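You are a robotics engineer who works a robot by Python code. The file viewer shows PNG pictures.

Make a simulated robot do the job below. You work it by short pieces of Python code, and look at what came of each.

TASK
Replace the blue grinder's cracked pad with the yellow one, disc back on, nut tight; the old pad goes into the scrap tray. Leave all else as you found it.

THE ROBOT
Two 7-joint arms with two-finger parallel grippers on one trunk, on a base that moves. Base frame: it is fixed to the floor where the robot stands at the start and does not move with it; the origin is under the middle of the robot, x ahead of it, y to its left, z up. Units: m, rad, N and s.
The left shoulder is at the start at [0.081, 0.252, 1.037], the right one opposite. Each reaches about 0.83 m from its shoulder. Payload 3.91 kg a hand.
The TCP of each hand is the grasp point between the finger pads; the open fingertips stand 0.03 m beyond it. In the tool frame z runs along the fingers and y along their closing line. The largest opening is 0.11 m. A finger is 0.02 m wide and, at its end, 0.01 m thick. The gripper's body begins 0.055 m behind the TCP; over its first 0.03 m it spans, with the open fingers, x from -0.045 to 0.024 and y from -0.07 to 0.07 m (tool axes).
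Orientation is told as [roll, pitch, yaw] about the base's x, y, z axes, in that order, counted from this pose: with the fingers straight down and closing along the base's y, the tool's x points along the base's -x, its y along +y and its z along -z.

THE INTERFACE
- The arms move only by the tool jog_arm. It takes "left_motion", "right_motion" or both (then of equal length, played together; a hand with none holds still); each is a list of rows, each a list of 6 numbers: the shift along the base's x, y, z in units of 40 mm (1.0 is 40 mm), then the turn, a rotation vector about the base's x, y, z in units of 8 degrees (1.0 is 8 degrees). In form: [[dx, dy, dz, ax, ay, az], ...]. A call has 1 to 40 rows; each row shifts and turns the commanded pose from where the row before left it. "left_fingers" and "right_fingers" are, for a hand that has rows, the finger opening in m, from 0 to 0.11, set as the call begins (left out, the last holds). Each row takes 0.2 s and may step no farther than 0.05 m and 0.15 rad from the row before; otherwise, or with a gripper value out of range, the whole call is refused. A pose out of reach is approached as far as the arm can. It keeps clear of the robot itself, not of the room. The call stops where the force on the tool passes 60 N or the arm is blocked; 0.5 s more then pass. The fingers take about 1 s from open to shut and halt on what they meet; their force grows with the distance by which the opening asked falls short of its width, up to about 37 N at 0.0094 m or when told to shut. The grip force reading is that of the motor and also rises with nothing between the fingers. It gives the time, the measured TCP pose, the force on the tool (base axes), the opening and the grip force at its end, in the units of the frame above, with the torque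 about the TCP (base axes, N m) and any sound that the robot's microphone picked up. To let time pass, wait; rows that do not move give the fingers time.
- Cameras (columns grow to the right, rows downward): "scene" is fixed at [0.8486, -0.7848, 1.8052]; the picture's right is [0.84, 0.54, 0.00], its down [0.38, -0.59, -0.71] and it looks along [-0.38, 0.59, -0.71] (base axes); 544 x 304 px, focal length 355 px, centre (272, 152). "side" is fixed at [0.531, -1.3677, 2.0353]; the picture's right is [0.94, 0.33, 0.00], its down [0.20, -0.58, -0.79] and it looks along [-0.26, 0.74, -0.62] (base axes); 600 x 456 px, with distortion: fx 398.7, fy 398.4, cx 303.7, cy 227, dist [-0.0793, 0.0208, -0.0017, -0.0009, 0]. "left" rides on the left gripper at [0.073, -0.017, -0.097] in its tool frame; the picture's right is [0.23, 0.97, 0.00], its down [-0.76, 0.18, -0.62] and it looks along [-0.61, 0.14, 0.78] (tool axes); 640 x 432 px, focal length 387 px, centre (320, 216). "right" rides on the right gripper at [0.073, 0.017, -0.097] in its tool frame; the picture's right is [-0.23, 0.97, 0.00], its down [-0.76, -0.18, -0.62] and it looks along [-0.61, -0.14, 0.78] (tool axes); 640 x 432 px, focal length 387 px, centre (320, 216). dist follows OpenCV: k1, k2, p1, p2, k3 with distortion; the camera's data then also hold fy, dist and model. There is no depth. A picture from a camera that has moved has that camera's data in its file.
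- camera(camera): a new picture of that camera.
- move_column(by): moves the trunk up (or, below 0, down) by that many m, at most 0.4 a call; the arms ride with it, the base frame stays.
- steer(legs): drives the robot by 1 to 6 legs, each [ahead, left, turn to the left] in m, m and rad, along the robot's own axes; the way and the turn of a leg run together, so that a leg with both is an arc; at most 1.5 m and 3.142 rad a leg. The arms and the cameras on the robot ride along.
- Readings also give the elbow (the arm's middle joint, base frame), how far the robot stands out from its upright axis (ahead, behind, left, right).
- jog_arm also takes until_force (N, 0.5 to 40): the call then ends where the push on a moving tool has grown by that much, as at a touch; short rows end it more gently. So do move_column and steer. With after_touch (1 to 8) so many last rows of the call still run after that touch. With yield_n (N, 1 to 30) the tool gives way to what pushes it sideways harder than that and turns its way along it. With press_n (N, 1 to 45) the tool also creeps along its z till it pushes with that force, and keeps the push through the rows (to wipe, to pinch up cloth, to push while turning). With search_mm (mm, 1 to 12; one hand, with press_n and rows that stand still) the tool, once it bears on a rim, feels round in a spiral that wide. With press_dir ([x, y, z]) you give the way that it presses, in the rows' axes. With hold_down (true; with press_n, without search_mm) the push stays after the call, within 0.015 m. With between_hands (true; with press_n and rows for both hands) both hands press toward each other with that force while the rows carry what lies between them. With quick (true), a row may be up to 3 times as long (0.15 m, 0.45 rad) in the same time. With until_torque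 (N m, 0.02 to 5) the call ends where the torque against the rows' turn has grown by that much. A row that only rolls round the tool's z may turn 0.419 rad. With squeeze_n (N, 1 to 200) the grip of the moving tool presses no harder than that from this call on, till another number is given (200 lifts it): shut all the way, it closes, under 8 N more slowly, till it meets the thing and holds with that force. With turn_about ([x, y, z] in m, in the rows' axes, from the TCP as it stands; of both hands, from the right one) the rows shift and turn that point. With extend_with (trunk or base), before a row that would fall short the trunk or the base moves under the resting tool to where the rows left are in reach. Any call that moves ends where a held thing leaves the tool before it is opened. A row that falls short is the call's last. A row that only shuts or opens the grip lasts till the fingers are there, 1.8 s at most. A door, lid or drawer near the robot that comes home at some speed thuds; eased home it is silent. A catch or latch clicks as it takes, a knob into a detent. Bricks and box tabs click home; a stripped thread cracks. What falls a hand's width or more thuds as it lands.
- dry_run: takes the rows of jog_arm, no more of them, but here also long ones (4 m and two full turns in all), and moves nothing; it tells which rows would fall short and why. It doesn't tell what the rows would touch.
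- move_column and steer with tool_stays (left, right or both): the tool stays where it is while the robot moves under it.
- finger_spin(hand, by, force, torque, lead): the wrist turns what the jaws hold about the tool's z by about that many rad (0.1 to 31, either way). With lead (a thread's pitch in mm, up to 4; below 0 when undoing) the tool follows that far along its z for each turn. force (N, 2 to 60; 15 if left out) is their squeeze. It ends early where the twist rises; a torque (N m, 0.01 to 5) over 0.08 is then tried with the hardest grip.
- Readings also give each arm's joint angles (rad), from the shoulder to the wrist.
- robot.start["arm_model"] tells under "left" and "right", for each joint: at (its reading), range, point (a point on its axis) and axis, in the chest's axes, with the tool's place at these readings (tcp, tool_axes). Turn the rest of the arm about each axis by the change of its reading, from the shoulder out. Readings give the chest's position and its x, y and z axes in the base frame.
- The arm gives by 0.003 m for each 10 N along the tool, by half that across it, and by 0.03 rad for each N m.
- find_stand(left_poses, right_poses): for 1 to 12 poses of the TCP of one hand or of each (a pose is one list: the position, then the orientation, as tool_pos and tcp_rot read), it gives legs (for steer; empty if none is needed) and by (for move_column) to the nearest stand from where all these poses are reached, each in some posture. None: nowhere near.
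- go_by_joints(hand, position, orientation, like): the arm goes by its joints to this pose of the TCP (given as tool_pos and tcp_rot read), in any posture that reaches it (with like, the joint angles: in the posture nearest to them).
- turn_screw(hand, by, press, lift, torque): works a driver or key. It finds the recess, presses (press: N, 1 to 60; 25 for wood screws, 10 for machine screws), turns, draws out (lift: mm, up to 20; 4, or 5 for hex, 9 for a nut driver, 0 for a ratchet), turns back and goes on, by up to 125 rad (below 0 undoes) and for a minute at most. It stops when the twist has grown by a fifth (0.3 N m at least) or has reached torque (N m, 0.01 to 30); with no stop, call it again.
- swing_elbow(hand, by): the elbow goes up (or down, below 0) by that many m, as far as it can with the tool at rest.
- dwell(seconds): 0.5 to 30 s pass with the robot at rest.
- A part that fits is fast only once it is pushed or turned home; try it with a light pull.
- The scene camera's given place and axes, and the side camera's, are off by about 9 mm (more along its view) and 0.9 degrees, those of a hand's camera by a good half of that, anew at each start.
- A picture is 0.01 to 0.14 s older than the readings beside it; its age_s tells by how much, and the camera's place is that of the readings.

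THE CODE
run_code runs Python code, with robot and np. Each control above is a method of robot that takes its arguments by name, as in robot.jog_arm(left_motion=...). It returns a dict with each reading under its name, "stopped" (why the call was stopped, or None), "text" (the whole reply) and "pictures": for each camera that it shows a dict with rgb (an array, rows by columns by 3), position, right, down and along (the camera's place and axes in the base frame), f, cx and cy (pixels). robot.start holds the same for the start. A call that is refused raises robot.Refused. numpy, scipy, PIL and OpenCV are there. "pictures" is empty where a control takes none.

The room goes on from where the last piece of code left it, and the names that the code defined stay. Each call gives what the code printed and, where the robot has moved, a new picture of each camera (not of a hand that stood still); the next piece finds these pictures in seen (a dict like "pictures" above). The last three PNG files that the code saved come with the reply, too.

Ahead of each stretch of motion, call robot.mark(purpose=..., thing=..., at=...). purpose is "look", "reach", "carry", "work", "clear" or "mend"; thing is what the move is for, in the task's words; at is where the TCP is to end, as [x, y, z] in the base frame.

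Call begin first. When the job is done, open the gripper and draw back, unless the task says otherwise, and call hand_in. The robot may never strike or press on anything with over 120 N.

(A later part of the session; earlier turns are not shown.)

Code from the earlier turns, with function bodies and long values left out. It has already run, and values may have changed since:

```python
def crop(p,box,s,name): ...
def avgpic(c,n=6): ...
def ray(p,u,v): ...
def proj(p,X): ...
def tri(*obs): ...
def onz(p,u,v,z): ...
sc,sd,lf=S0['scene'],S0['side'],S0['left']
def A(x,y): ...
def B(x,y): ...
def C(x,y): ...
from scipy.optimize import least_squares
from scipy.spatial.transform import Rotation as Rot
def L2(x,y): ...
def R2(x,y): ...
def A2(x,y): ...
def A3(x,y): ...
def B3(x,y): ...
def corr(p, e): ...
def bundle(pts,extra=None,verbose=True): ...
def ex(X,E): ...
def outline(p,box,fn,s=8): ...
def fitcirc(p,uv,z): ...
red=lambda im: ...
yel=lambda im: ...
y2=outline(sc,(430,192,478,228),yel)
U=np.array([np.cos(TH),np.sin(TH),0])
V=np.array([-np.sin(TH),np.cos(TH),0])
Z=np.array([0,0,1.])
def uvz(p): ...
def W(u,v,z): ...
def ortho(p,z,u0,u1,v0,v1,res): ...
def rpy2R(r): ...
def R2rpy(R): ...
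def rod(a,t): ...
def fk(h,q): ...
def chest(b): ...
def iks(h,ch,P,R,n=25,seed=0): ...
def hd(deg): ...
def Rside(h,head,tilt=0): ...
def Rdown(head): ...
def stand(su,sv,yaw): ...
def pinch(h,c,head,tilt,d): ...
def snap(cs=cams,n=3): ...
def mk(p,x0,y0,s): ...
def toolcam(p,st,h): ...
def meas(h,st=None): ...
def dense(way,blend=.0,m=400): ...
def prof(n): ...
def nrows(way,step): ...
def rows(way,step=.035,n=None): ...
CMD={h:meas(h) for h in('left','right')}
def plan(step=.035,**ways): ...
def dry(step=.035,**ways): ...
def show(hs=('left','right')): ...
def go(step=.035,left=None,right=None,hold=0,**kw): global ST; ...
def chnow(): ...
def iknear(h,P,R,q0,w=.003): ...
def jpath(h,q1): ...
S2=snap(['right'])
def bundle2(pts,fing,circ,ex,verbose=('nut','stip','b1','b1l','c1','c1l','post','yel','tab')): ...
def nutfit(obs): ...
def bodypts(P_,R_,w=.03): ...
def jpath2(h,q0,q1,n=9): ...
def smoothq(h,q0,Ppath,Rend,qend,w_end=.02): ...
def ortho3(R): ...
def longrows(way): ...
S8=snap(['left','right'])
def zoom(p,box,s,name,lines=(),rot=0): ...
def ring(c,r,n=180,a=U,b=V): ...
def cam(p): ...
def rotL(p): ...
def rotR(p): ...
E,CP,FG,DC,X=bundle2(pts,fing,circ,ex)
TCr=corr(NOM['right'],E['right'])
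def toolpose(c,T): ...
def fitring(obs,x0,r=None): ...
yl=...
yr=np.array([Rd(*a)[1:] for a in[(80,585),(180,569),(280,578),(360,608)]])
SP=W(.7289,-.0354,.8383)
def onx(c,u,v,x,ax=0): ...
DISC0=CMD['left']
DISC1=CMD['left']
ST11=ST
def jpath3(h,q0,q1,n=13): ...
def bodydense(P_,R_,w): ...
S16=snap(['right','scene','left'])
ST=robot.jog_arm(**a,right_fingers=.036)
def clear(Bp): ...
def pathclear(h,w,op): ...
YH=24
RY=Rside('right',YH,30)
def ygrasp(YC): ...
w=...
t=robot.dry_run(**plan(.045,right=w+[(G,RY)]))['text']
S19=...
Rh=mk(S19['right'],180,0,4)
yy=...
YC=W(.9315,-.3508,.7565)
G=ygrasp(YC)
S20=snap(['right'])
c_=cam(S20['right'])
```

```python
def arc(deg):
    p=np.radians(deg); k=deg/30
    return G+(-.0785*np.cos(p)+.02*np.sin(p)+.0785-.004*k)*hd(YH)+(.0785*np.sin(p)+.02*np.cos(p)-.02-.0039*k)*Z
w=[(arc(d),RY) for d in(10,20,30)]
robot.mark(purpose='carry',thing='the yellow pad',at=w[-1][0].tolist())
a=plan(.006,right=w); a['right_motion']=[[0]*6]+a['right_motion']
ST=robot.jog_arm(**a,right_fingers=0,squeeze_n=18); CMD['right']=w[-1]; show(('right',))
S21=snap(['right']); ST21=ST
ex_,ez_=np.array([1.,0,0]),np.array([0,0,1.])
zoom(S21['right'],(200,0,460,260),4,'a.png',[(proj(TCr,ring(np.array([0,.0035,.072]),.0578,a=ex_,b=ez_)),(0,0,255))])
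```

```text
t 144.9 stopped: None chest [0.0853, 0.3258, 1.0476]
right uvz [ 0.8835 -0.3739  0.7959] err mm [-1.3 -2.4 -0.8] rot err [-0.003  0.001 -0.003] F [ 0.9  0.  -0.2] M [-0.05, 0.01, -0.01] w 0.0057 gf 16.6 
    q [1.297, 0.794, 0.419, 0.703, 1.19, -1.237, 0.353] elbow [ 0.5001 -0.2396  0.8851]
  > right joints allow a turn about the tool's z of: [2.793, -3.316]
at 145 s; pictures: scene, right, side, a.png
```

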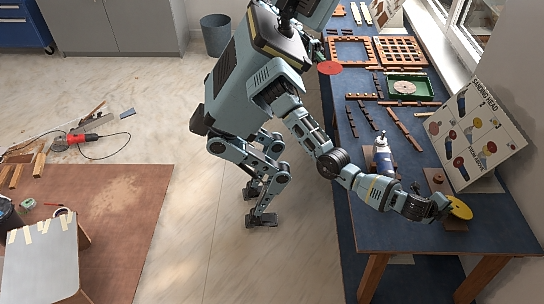

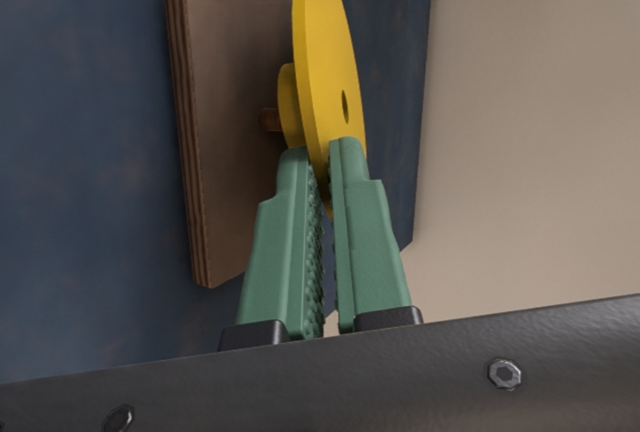

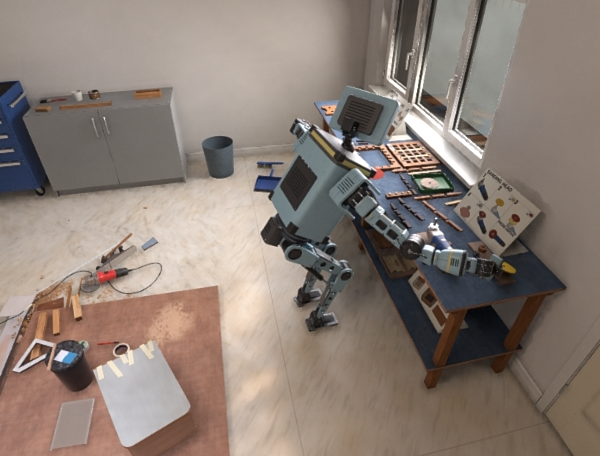

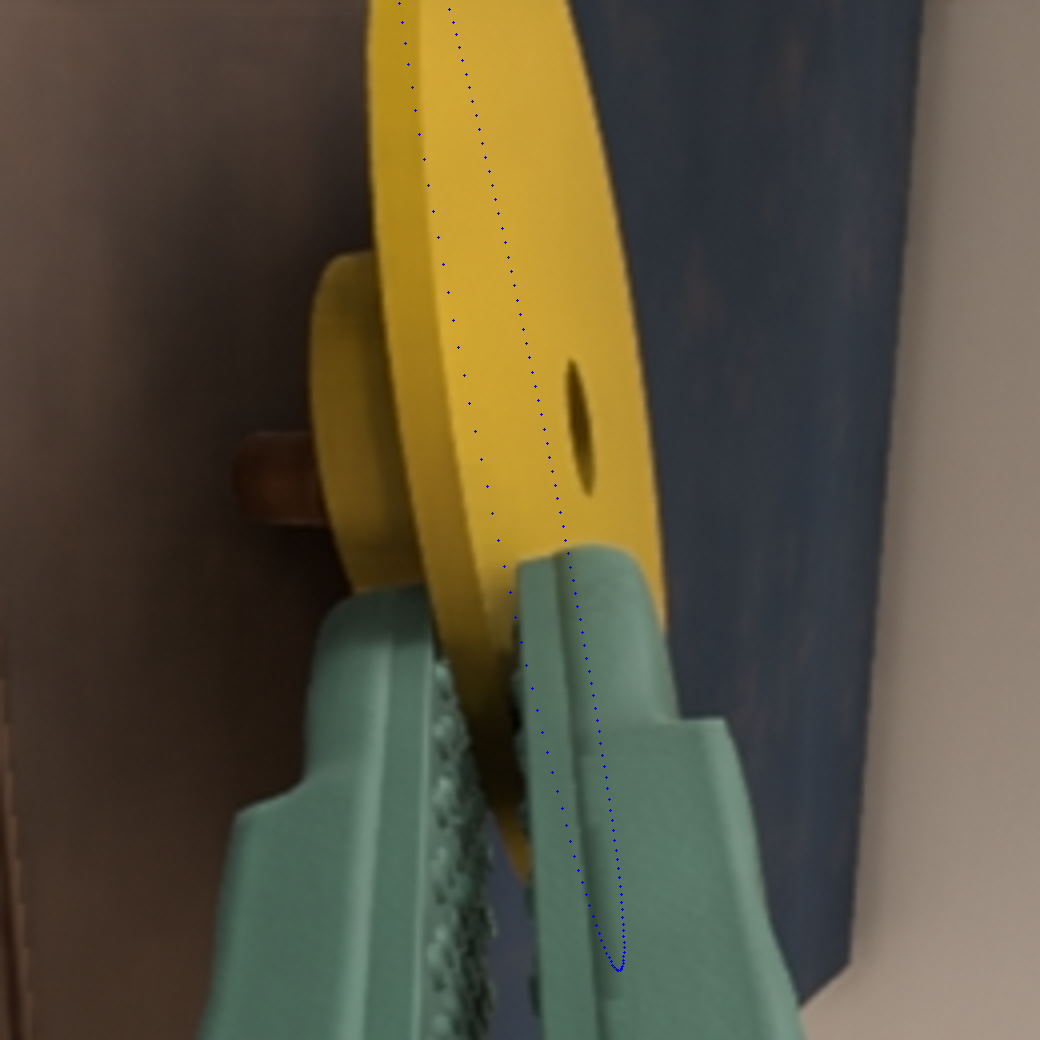

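```python
def padframe(x): return x[:3],Rot.from_rotvec([x[3],0,x[4]]).as_matrix()
def curvedist(uv,curve):
    a=curve[:-1]; d=np.diff(curve,axis=0); out=[]
    for p in uv:
        t=np.clip(((p-a)*d).sum(1)/(d*d).sum(1),0,1); e=p-a-t[:,None]*d; n=np.linalg.norm(e,axis=1); i=n.argmin()
        out.append(n[i]*np.sign(d[i,0]*e[i,1]-d[i,1]*e[i,0]))
    return np.array(out)
def padring(x,r,dy,n=240):
    c0,Rp=padframe(x); return ring(c0+dy*Rp[:,1],r,n,Rp[:,0],Rp[:,2])
def fitpad(T,top,hole,x0,r=.0577,ends=None):
    def f(x):
        rr=list(curvedist(top,proj(T,padring(x,r,0))))+list(2*(proj(T,x[:3])[0]-hole))
        return np.array(rr)
    s=least_squares(f,x0,x_scale=[.001]*3+[.01]*2); sg=np.sqrt(np.diag(np.linalg.inv(s.jac.T@s.jac)))*.4
    print('pad',s.x[:3].round(4),np.degrees(s.x[3:]).round(2),'sd',sg.round(4),'rms',np.std(s.fun).round(2)); return s.x
Ri=mk(S21['right'],200,0,4)
top=np.array([Ri(*a)[1:] for a in[(420,5),(423,150),(436,300),(457,450),(483,600),(569,5),(604,150),(632,300),(654,470),(665,610)]])
xp=fitpad(TCr,top,Ri(581,428)[1:],[0,.012,.072,-.15,0]); c0,Rp=padframe(xp); print('rim',c0-.0577*Rp[:,2])
zoom(S21['right'],(200,0,460,260),4,'a.png',[(proj(TCr,padring(xp,.0577,0)),(0,0,255)),(proj(TCr,padring(xp,.0577,-.004)),(255,0,0)),(proj(TCr,padring(xp,.021,-.023,80)),(0,255,0))])
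Rj=mk(S16['right'],160,0,5)
top0=np.array([Rj(*a)[1:] for a in[(705,5),(726,150),(750,300),(779,480),(812,650),(779,5),(819,150),(853,300),(887,480),(916,650)]])
xo=fitpad(TCr,top0,Rj(866,568)[1:],[0,.003,.072,0,0])
zoom(S16['right'],(200,0,460,260),4,'b.png',[(proj(TCr,padring(xo,.0577,0)),(0,0,255)),(proj(TCr,padring(xo,.0577,-.004)),(255,0,0)),(proj(TCr,padring(xo,.021,-.023,80)),(0,255,0))])
```

```text
pad [0.0005 0.01   0.0742] [-9.09 -0.22] sd [0.001  0.0001 0.0024 0.0034 0.0029] rms 0.16
rim [0.0005087  0.00087328 0.01723476]
pad [-0.0011  0.0042  0.0738] [-1.35  0.27] sd [0.0019 0.0003 0.0044 0.0029 0.0028] rms 0.29
at 145 s; pictures: a.png, b.png
```

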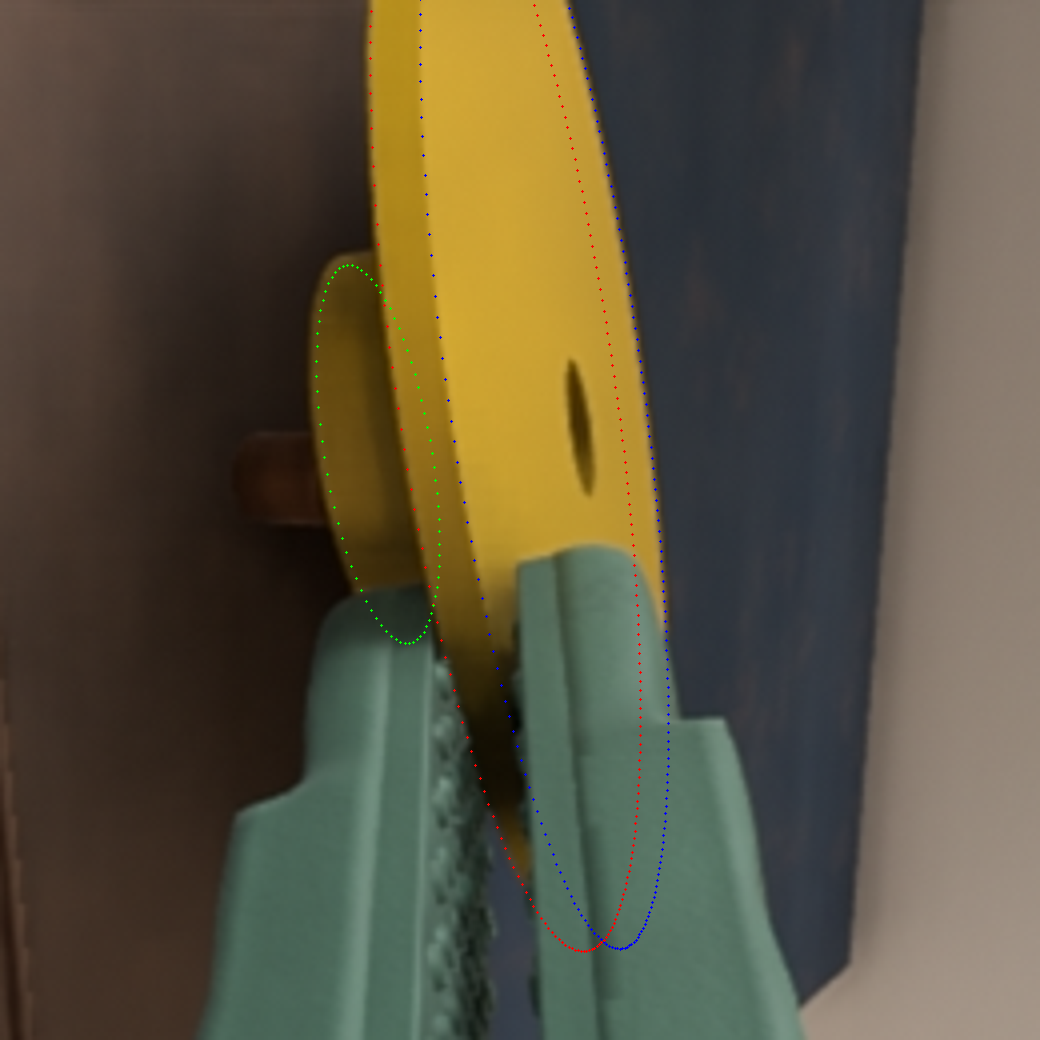

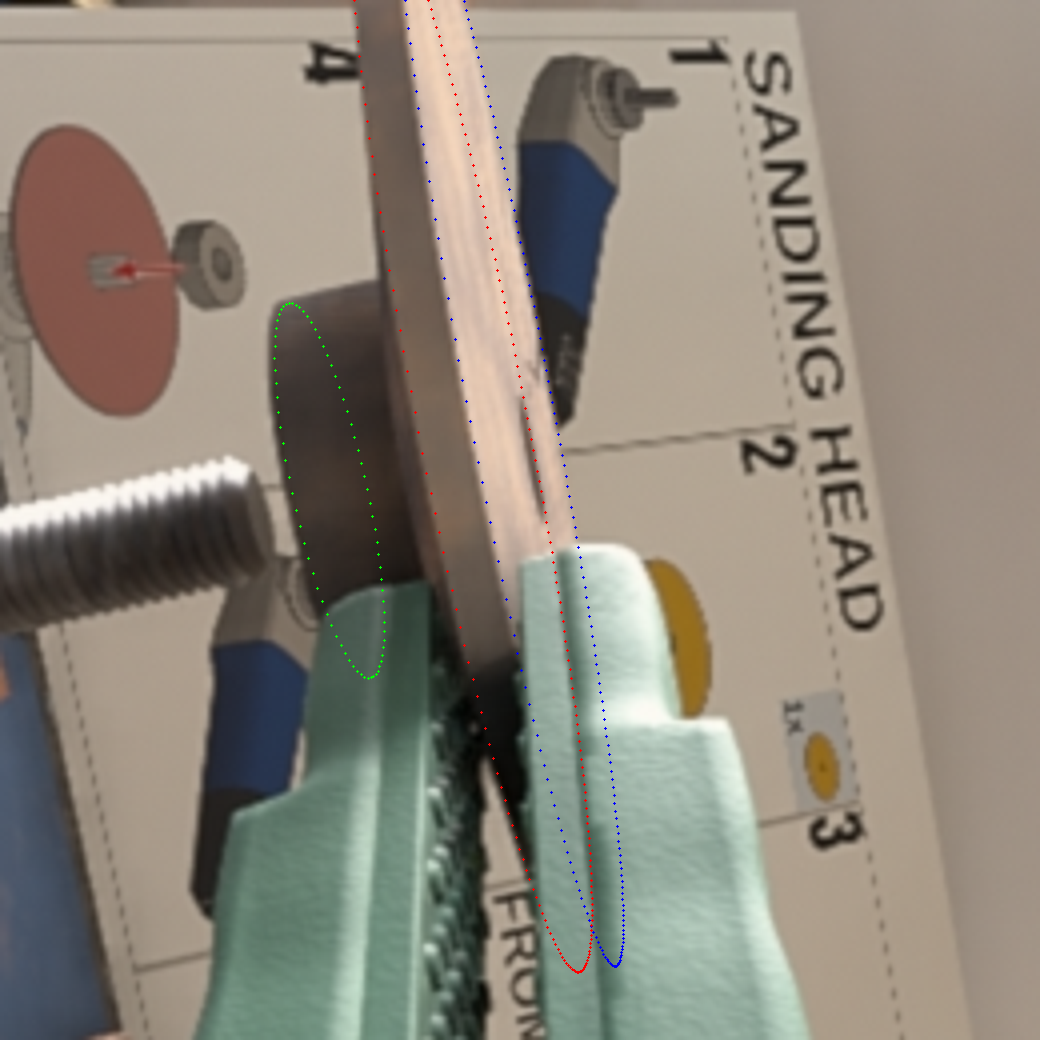

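```python
def forpad(x,top,head=35):
    c0,Rp=padframe(x); R_=Rside('right',head,0)@Rp.T; return top-R_@c0,R_
P0=CMD['right'][0]
AX=W(.7289,-.0354,0)
tg=forpad(xp,AX+(.8564+.023+.016)*Z)
robot.mark(purpose='carry',thing='the yellow pad',at=tg[0].tolist())
go(step=.005,right=[(P0+.015*Z+.0025*hd(YH),RY)],right_fingers=0,squeeze_n=200,until_force=6)
assert not ST['stopped']
w=[(W(.88,-.36,.875),Rside('right',25,27)),(W(.76,-.20,.925),Rside('right',31,16)),(tg[0]+.014*Z-.004*hd(50),tg[1]),tg]
t=robot.dry_run(**plan(.03,right=w))['text']; print(t,pathclear('right',w,.006))
if t.startswith('every') and ST['right_grip_width']>.004:
    go(step=.03,right=w)
    S22=snap(['right','scene','left'],5); ST22=ST
    zoom(S22['right'],(160,0,420,260),4,'a.png',[(proj(TCr,padring(xp,.0577,0)),(0,0,255)),(proj(TCr,padring(xp,.0577,-.004)),(255,0,0)),(proj(TCr,padring(xp,.022,-.023,80)),(0,255,0))])
```

```text
t 146.5 stopped: None chest [0.0852, 0.3257, 1.0476]
right uvz [ 0.8862 -0.3705  0.812 ] err mm [-1.   0.   0.3] rot err [-0.003 -0.003  0.001] F [-0.7  0.3 -2. ] M [-0.03, 0.0, -0.02] w 0.0052 gf 36.9 
    q [1.307, 0.799, 0.408, 0.737, 1.178, -1.253, 0.394] elbow [ 0.4997 -0.2413  0.8882]
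  > right joints allow a turn about the tool's z of: [2.793, -3.316]
every row is in reach {'spindle': 0.0461, 'grinder': 0.0487, 'blocks': 0.0624, 'bench': 0.0581}
t 150.4 stopped: None chest [0.0853, 0.3258, 1.0476]
right uvz [ 0.6678 -0.0785  0.8962] err mm [-0.   0.3 -1.1] rot err [-0.004 -0.003 -0.002] F [-0.9  0.  -0.9] M [-0.04, 0.03, -0.02] w 0.0052 gf 37.6 
    q [0.55, 0.152, 0.747, 2.384, 1.278, -1.381, 0.969] elbow [ 0.3202 -0.0877  0.7095]
  > right joints allow a turn about the tool's z of: [2.269, -6.283]
at 150 s; pictures: scene, right, side, a.png
```

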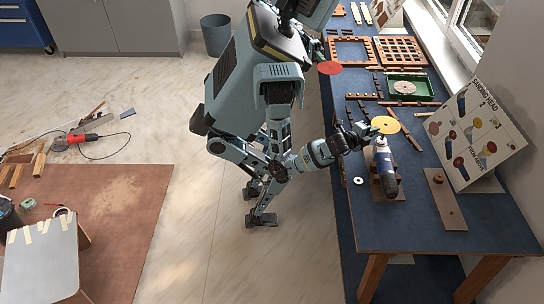

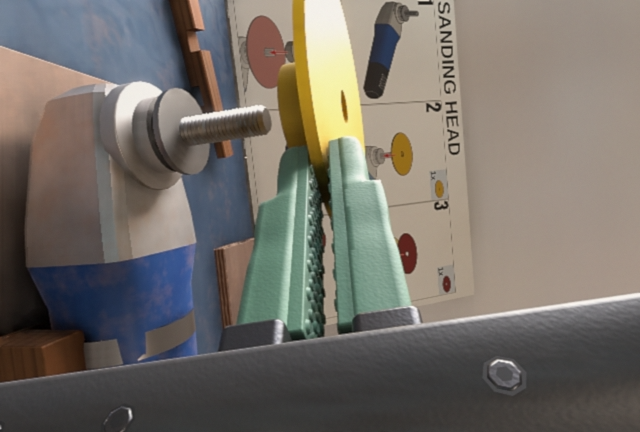

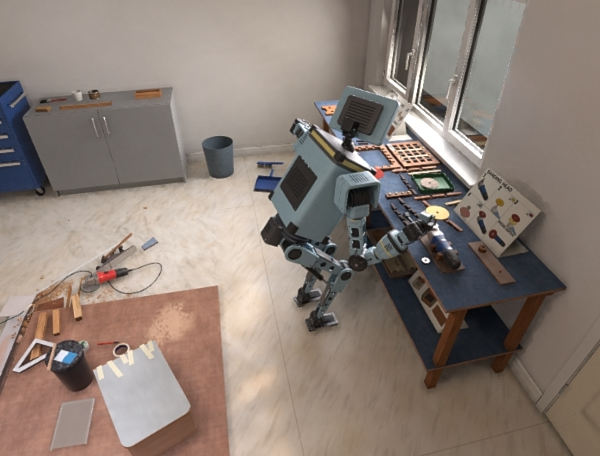

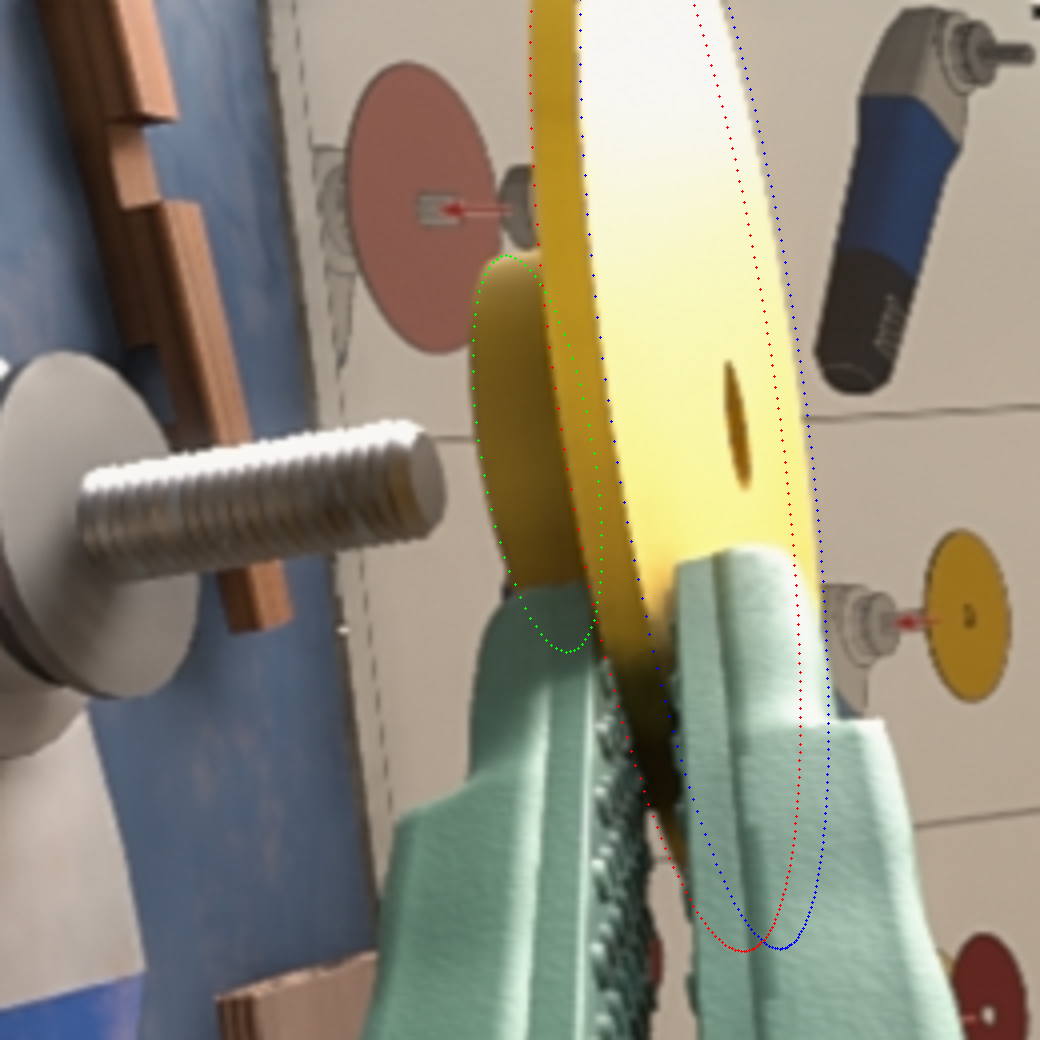

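```python
from scipy.ndimage import map_coordinates, gaussian_filter1d
def edges(p,curve,keep,half=3.):
    im=p['rgb'].astype(float); out=[]; tng=np.gradient(curve,axis=0); tng/=np.linalg.norm(tng,axis=1)[:,None]; s=np.arange(-half-1,half+1.01,.1)
    for q,t in zip(curve,tng):
        if not keep(*q): continue
        n=np.array([-t[1],t[0]]); pr=0
        for k in(-1,0,1):
            xy=q+np.outer(s,n)+k*t; pr=pr+np.array([map_coordinates(im[...,c],[xy[:,1],xy[:,0]],order=1,mode='nearest') for c in range(3)])
        g=np.linalg.norm(gaussian_filter1d(pr,5,axis=1,order=1),axis=0); i=g[10:-10].argmax()+10
        wv=np.maximum(0,g-.5*g[i])*(abs(s-s[i])<1.8); out.append(q+n*(s@wv/wv.sum()))
    return np.array(out)
def refit(p,x,keep,hole,r=.0575,far=True):
    for it in range(2):
        top=edges(p,proj(TCr,padring(x,r,0,720)),keep,2.5)
        def f(x): return np.r_[curvedist(top,proj(TCr,padring(x,r,0))),5*(proj(TCr,x[:3])[0]-hole)]
        s=least_squares(f,x,x_scale=[.001]*3+[.01]*2,loss='soft_l1',f_scale=.2); x=s.x
    print(len(top),'pad',x[:3].round(4),np.degrees(x[3:]).round(2),'rms',np.std(s.fun).round(2),'sd',(np.sqrt(np.diag(np.linalg.inv(s.jac.T@s.jac)))*.3).round(4)); return x
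Rk=mk(S22['right'],160,0,4)
xn=refit(S22['right'],xp,lambda u,v:2<v<137 and not(u>335 and v>133),Rk(738,426)[1:])
xn1=refit(S21['right'],xp,lambda u,v:2<v<137 and not(u>335 and v>133),Ri(581,428)[1:])
xo1=refit(S16['right'],xo,lambda u,v:2<v<133,Rj(866,568)[1:])
def spindle_in_tool(p,uv):
    P_,R_=toolpose(cam(p),TCr); s=R_.T@(X['stip']-P_); o,d=ray(TCr,*uv); return s.round(4),(o+d*((s-o)@d)).round(4),(R_.T@Z).round(4)
for nm,p,uv,x in(('old',S16['right'],Rj(527,634)[1:],xo1),('new',S22['right'],Rk(427,478)[1:],xn)):
    a,b_,zt=spindle_in_tool(p,uv); c0,Rp=padframe(x); hb=c0-.023*Rp[:,1]; e=hb-b_
    print(nm,a,b_,'up',zt,'padaxis',Rp[:,1].round(4),'offset',(e-zt*(e@zt)).round(4),'gap',(e@zt).round(4))
cs=corr(sc,E['scene'])
zoom(S16['scene'],(365,108,409,146),24,'a.png',[(proj(cs,ring(AX+.8865*Z,.0575)),(255,0,0)),(proj(cs,ring(AX+.8865*Z,.0073,30)),(255,0,0))])
zoom(S22['scene'],(365,108,409,146),24,'b.png',[(proj(cs,ring(AX+.8945*Z,.0575)),(255,0,0)),(proj(cs,ring(AX+.8945*Z,.0073,30)),(255,0,0))])
zoom(S22['left'],(290,0,450,90),6,'c.png')
```

```text
230 pad [0.0012 0.0096 0.0734] [-8.54 -0.28] rms 0.1 sd [0.0003 0.     0.0007 0.0009 0.0006]
231 pad [0.0007 0.01   0.0737] [-9.04 -0.27] rms 0.07 sd [0.0002 0.     0.0006 0.0008 0.0006]
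240 pad [-0.0019  0.0038  0.0757] [-1.39  0.27] rms 0.6 sd [0.0005 0.0001 0.0011 0.0007 0.0007]
old [-0.0014 -0.0257  0.0708] [ 0.0008 -0.0267  0.0715] up [ 0.0016  1.     -0.0027] padaxis [-0.0048  0.9997 -0.0242] offset [-0.0026  0.      0.0047] gap 0.0075
new [-0.0003 -0.026   0.0809] [ 0.0002 -0.0273  0.0808] up [ 0.0019  0.9868 -0.1622] padaxis [ 0.0048  0.9889 -0.1485] offset [ 0.0008 -0.0003 -0.0016] gap 0.0147
at 150 s; pictures: a.png, b.png, c.png
```

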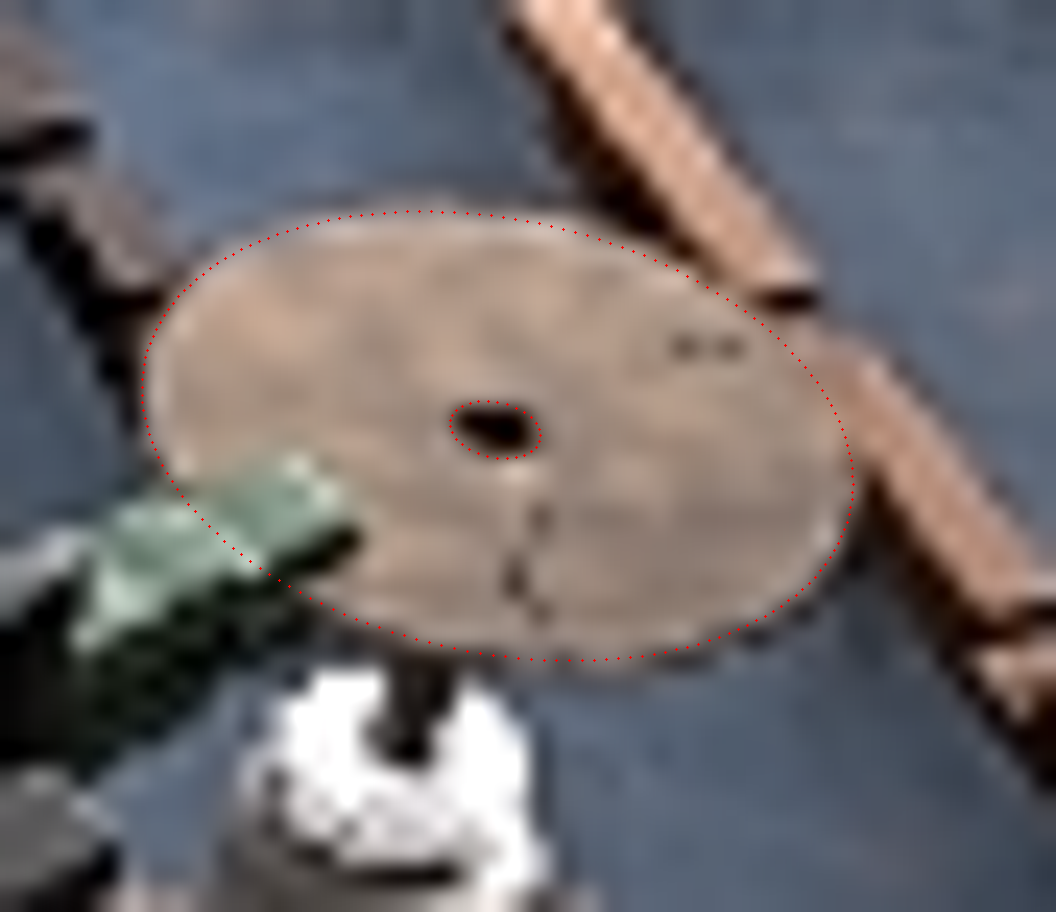

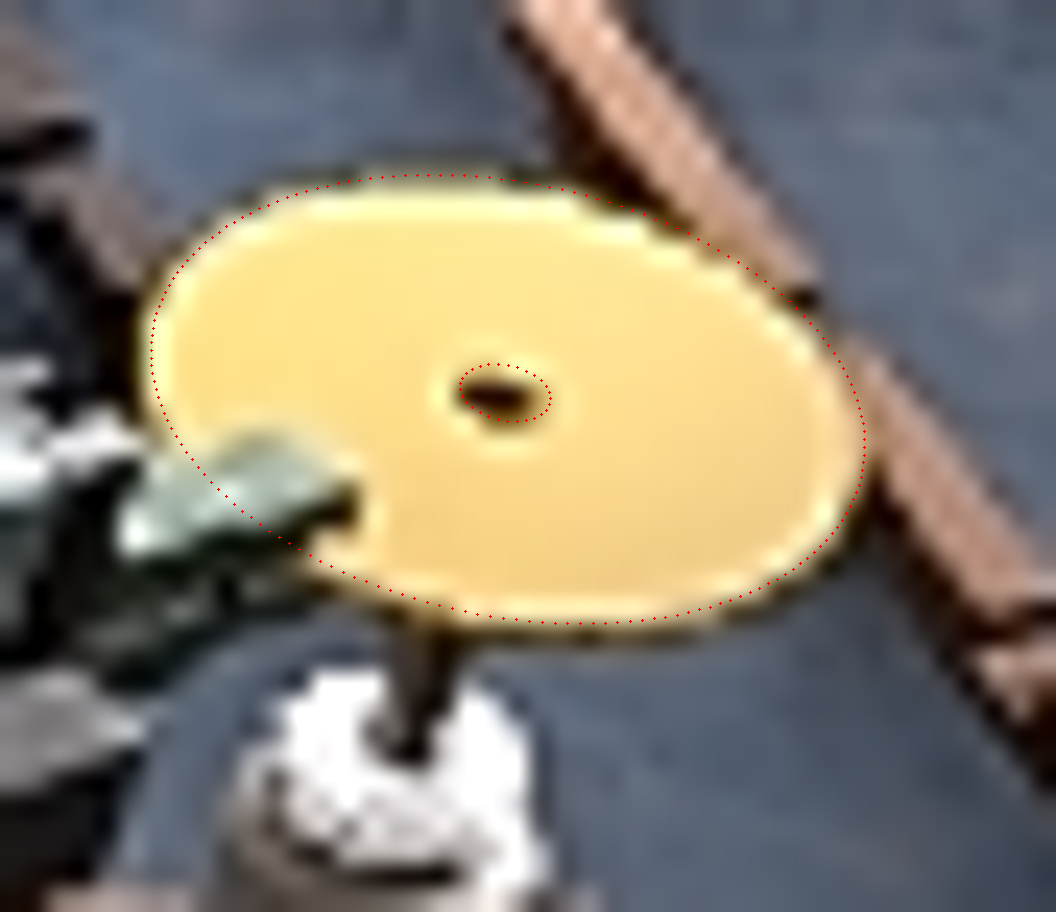

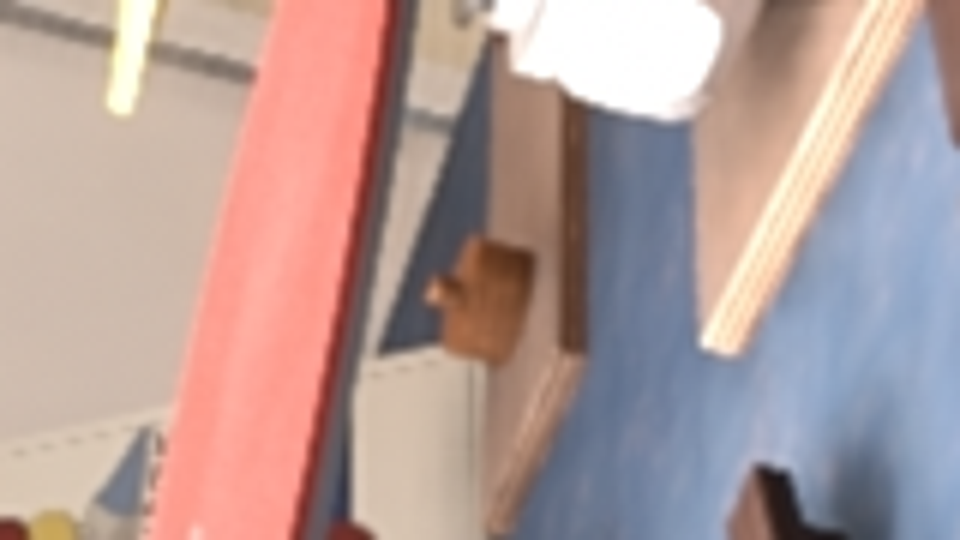

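```python
P0,R_=CMD['right']; c0,Rp=padframe(xn); hb=c0-.023*Rp[:,1]
dR=Rot.from_rotvec(np.cross(Rp[:,1],zt)).as_matrix(); R1=R_@dR
P1=P0+R_@hb-R1@hb-R_@np.array([.0007,-.0002,-.0014])
robot.mark(purpose='carry',thing='the yellow pad',at=(P1-.058*Z).tolist())
go(step=.004,right=[(P1-.010*Z,R1)])
ST=robot.jog_arm(right_motion=[[0,0,-.0015/.04,0,0,0]]*8+[[0,0,-.003/.04,0,0,0]]*11+[[0,0,-.001/.04,0,0,0]]*3,until_force=3); CMD['right']=(P1-.058*Z,R1); show(('right',))
S23=snap(['right']); zoom(S23['right'],(160,0,420,260),4,'a.png',[(proj(TCr,padring(xn,.0577,0)),(0,0,255))])
```

```text
t 151.9 stopped: None chest [0.0853, 0.3258, 1.0476]
right uvz [ 0.6684 -0.0793  0.8846] err mm [-0.8 -0.5 -1.6] rot err [-0.002 -0.001 -0.002] F [-0.1  0.1 -1.2] M [-0.03, 0.02, 0.01] w 0.0052 gf 36.8 
    q [0.529, 0.122, 0.745, 2.36, 1.293, -1.353, 0.913] elbow [ 0.3088 -0.0778  0.7113]
  > right joints allow a turn about the tool's z of: [2.269, -4.014]
t 154.4 stopped: stopped in row 10 (right hand): the force on the tool changed by as much as was asked; the commanded pose now lies on the row's line, as far along as the tool got chest [0.0852, 0.3258, 1.0476]
right uvz [ 0.6684 -0.0787  0.8717] err mm [-0.8  0.1 33.5] rot err [-0.002 -0.001 -0.002] F [-0.1 -0.8 -1.3] M [-0.08, 0.01, 0.03] w 0.0052 gf 36.7 
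    q [0.506, 0.101, 0.742, 2.342, 1.299, -1.335, 0.866] elbow [ 0.3009 -0.0721  0.7061]
  > right joints allow a turn about the tool's z of: [2.443, -4.014]
at 154 s; pictures: scene, right, side, a.png
```

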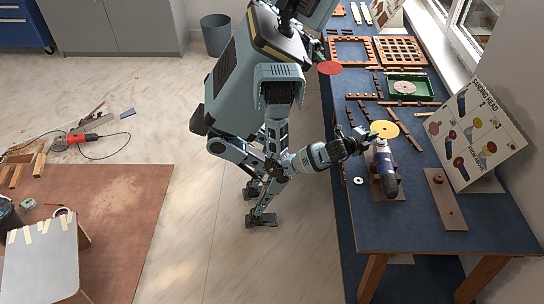

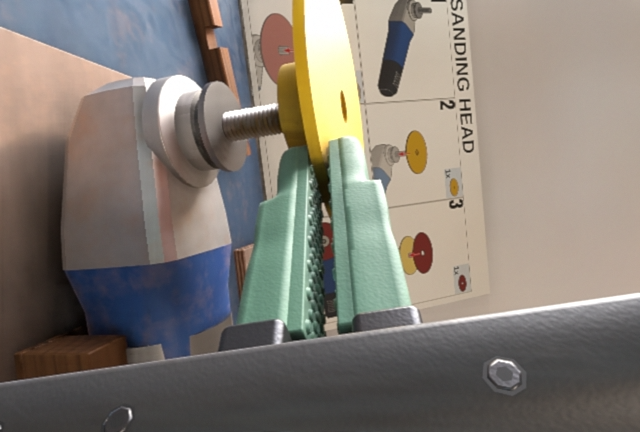

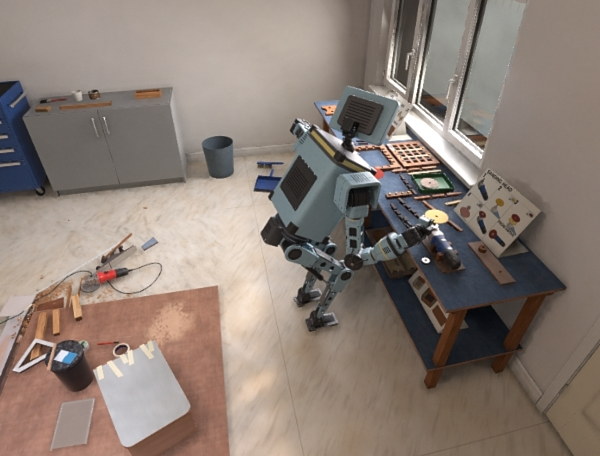

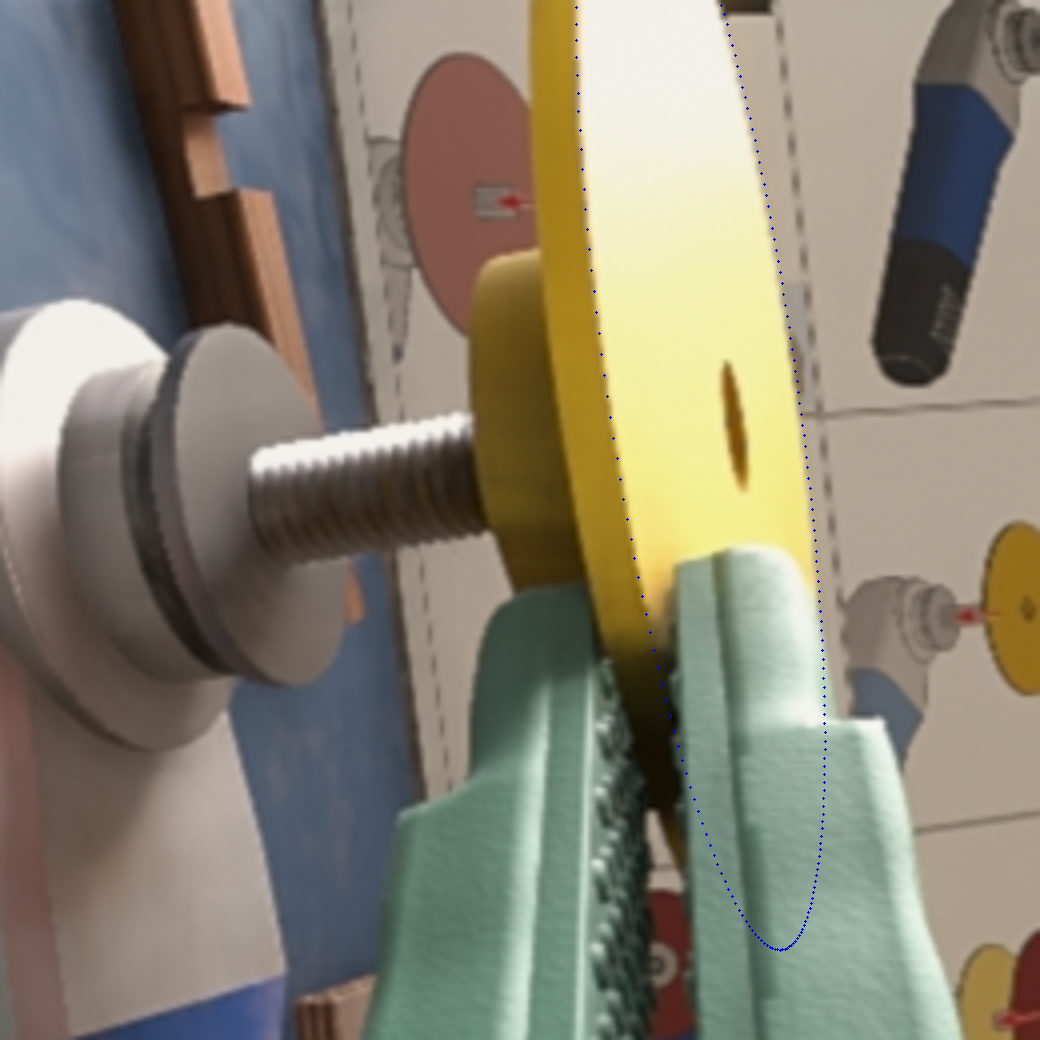

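```python
ST=robot.jog_arm(right_motion=[[0,0,-.002/.04,0,0,0]]*15+[[0,0,-.001/.04,0,0,0]]*3+[[0]*6]*3,until_force=5); show(('right',))
S23=snap(['right']); zoom(S23['right'],(160,0,420,260),4,'a.png',[(proj(TCr,padring(xn,.0577,0)),(0,0,255))])
```

```text
t 158.8 stopped: None chest [0.0852, 0.3257, 1.0476]
right uvz [ 0.6686 -0.0795  0.8394] err mm [-0.6 -0.7  1.2] rot err [ 0.    -0.002 -0.002] F [-0.2 -0.6 -0.5] M [-0.07, 0.04, 0.01] w 0.005 gf 36.7 
    q [0.457, 0.056, 0.731, 2.286, 1.318, -1.293, 0.745] elbow [ 0.2838 -0.0613  0.7075]
  > left_mean force: [0.04, 0.3, -0.03]
  > right_mean force: [-0.07, -0.82, -0.25]
  > right joints allow a turn about the tool's z of: [2.443, -3.84]
at 159 s; pictures: scene, right, side, a.png
```

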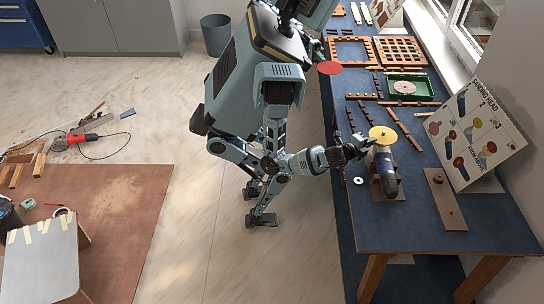

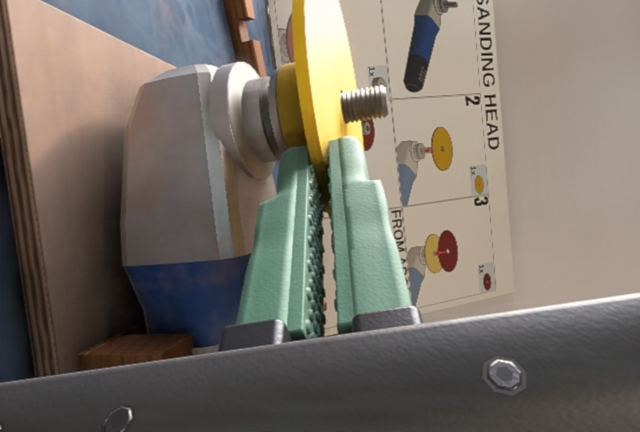

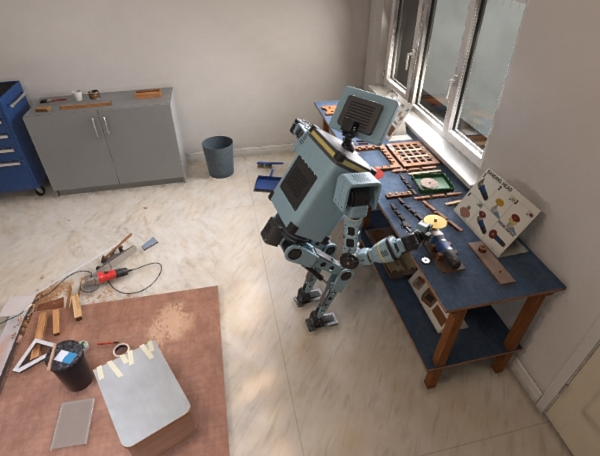

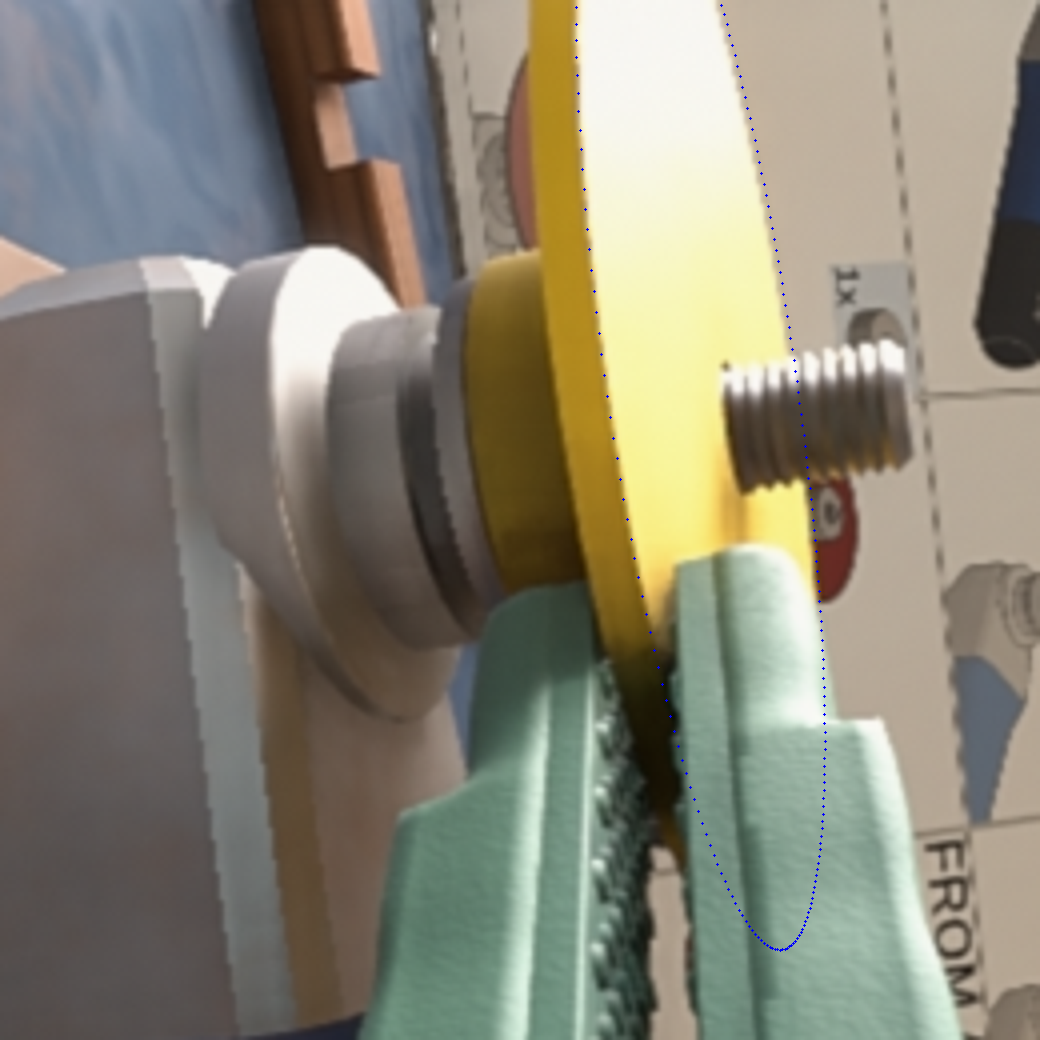

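```python
P0,R_=CMD['right']; tg=(P0-.05*R_[:,2],R_)
robot.mark(purpose='clear',thing='the yellow pad',at=tg[0].tolist())
a=plan(.015,right=[tg]); a['right_motion']=[[0]*6]*2+a['right_motion']
print(robot.dry_run(**a)['text'])
ST=robot.jog_arm(**a,right_fingers=.022); CMD['right']=tg; show(('right',))
P1,Rl=DISC1
w=[(P1+.012*Z-.02*Rl[:,2],Rl),DISC1]
t=robot.dry_run(**plan(.028,left=w))['text']; print(t)
if t.startswith('every'):
    robot.mark(purpose='carry',thing='the disc',at=DISC0[0].tolist())
    go(step=.028,left=w)
    S24=snap(['left','right']); ST24=ST
    zoom(S24['left'],(270,0,470,230),5,'a.png'); zoom(S24['right'],(255,0,455,200),5,'b.png',[(proj(cam(S24['right']),ring(AX+.8362*Z,.0575)),(0,0,255))])
    print(ST11['left_joint angles'])
```

```text
every row is in reach
t 161.1 stopped: None chest [0.0852, 0.3258, 1.0477]
right uvz [ 0.6284 -0.1078  0.8445] err mm [-0.2 -0.6 -0.9] rot err [ 0.    -0.002 -0.002] F [-0.1 -1.  -0.3] M [-0.03, -0.01, -0.01] w 0.0219 gf 0.0 
    q [0.379, 0.07, 0.871, 2.325, 1.463, -1.346, 0.73] elbow [ 0.2573 -0.0711  0.7112]
  > right joints allow a turn about the tool's z of: [2.269, -3.665]
every row is in reach
t 165.4 stopped: None chest [0.0852, 0.3257, 1.0474]
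left uvz [0.6969 0.043  0.8645] err mm [ 1.  -0.9  0.6] rot err [ 0.003  0.    -0.003] F [-0.6 -0.3 -0.3] M [0.01, 0.01, 0.01] w 0.0012 gf 36.8 
    q [1.599, 0.049, -1.438, 1.524, 0.033, -0.112, 2.538] elbow [0.5122 0.5075 0.8627]
  > left joints allow a turn about the tool's z of: [4.538, -2.094]
[1.602, 0.052, -1.443, 1.532, -0.007, -0.115, 2.583]
at 165 s; pictures: scene, right, left, side, a.png, b.png
```

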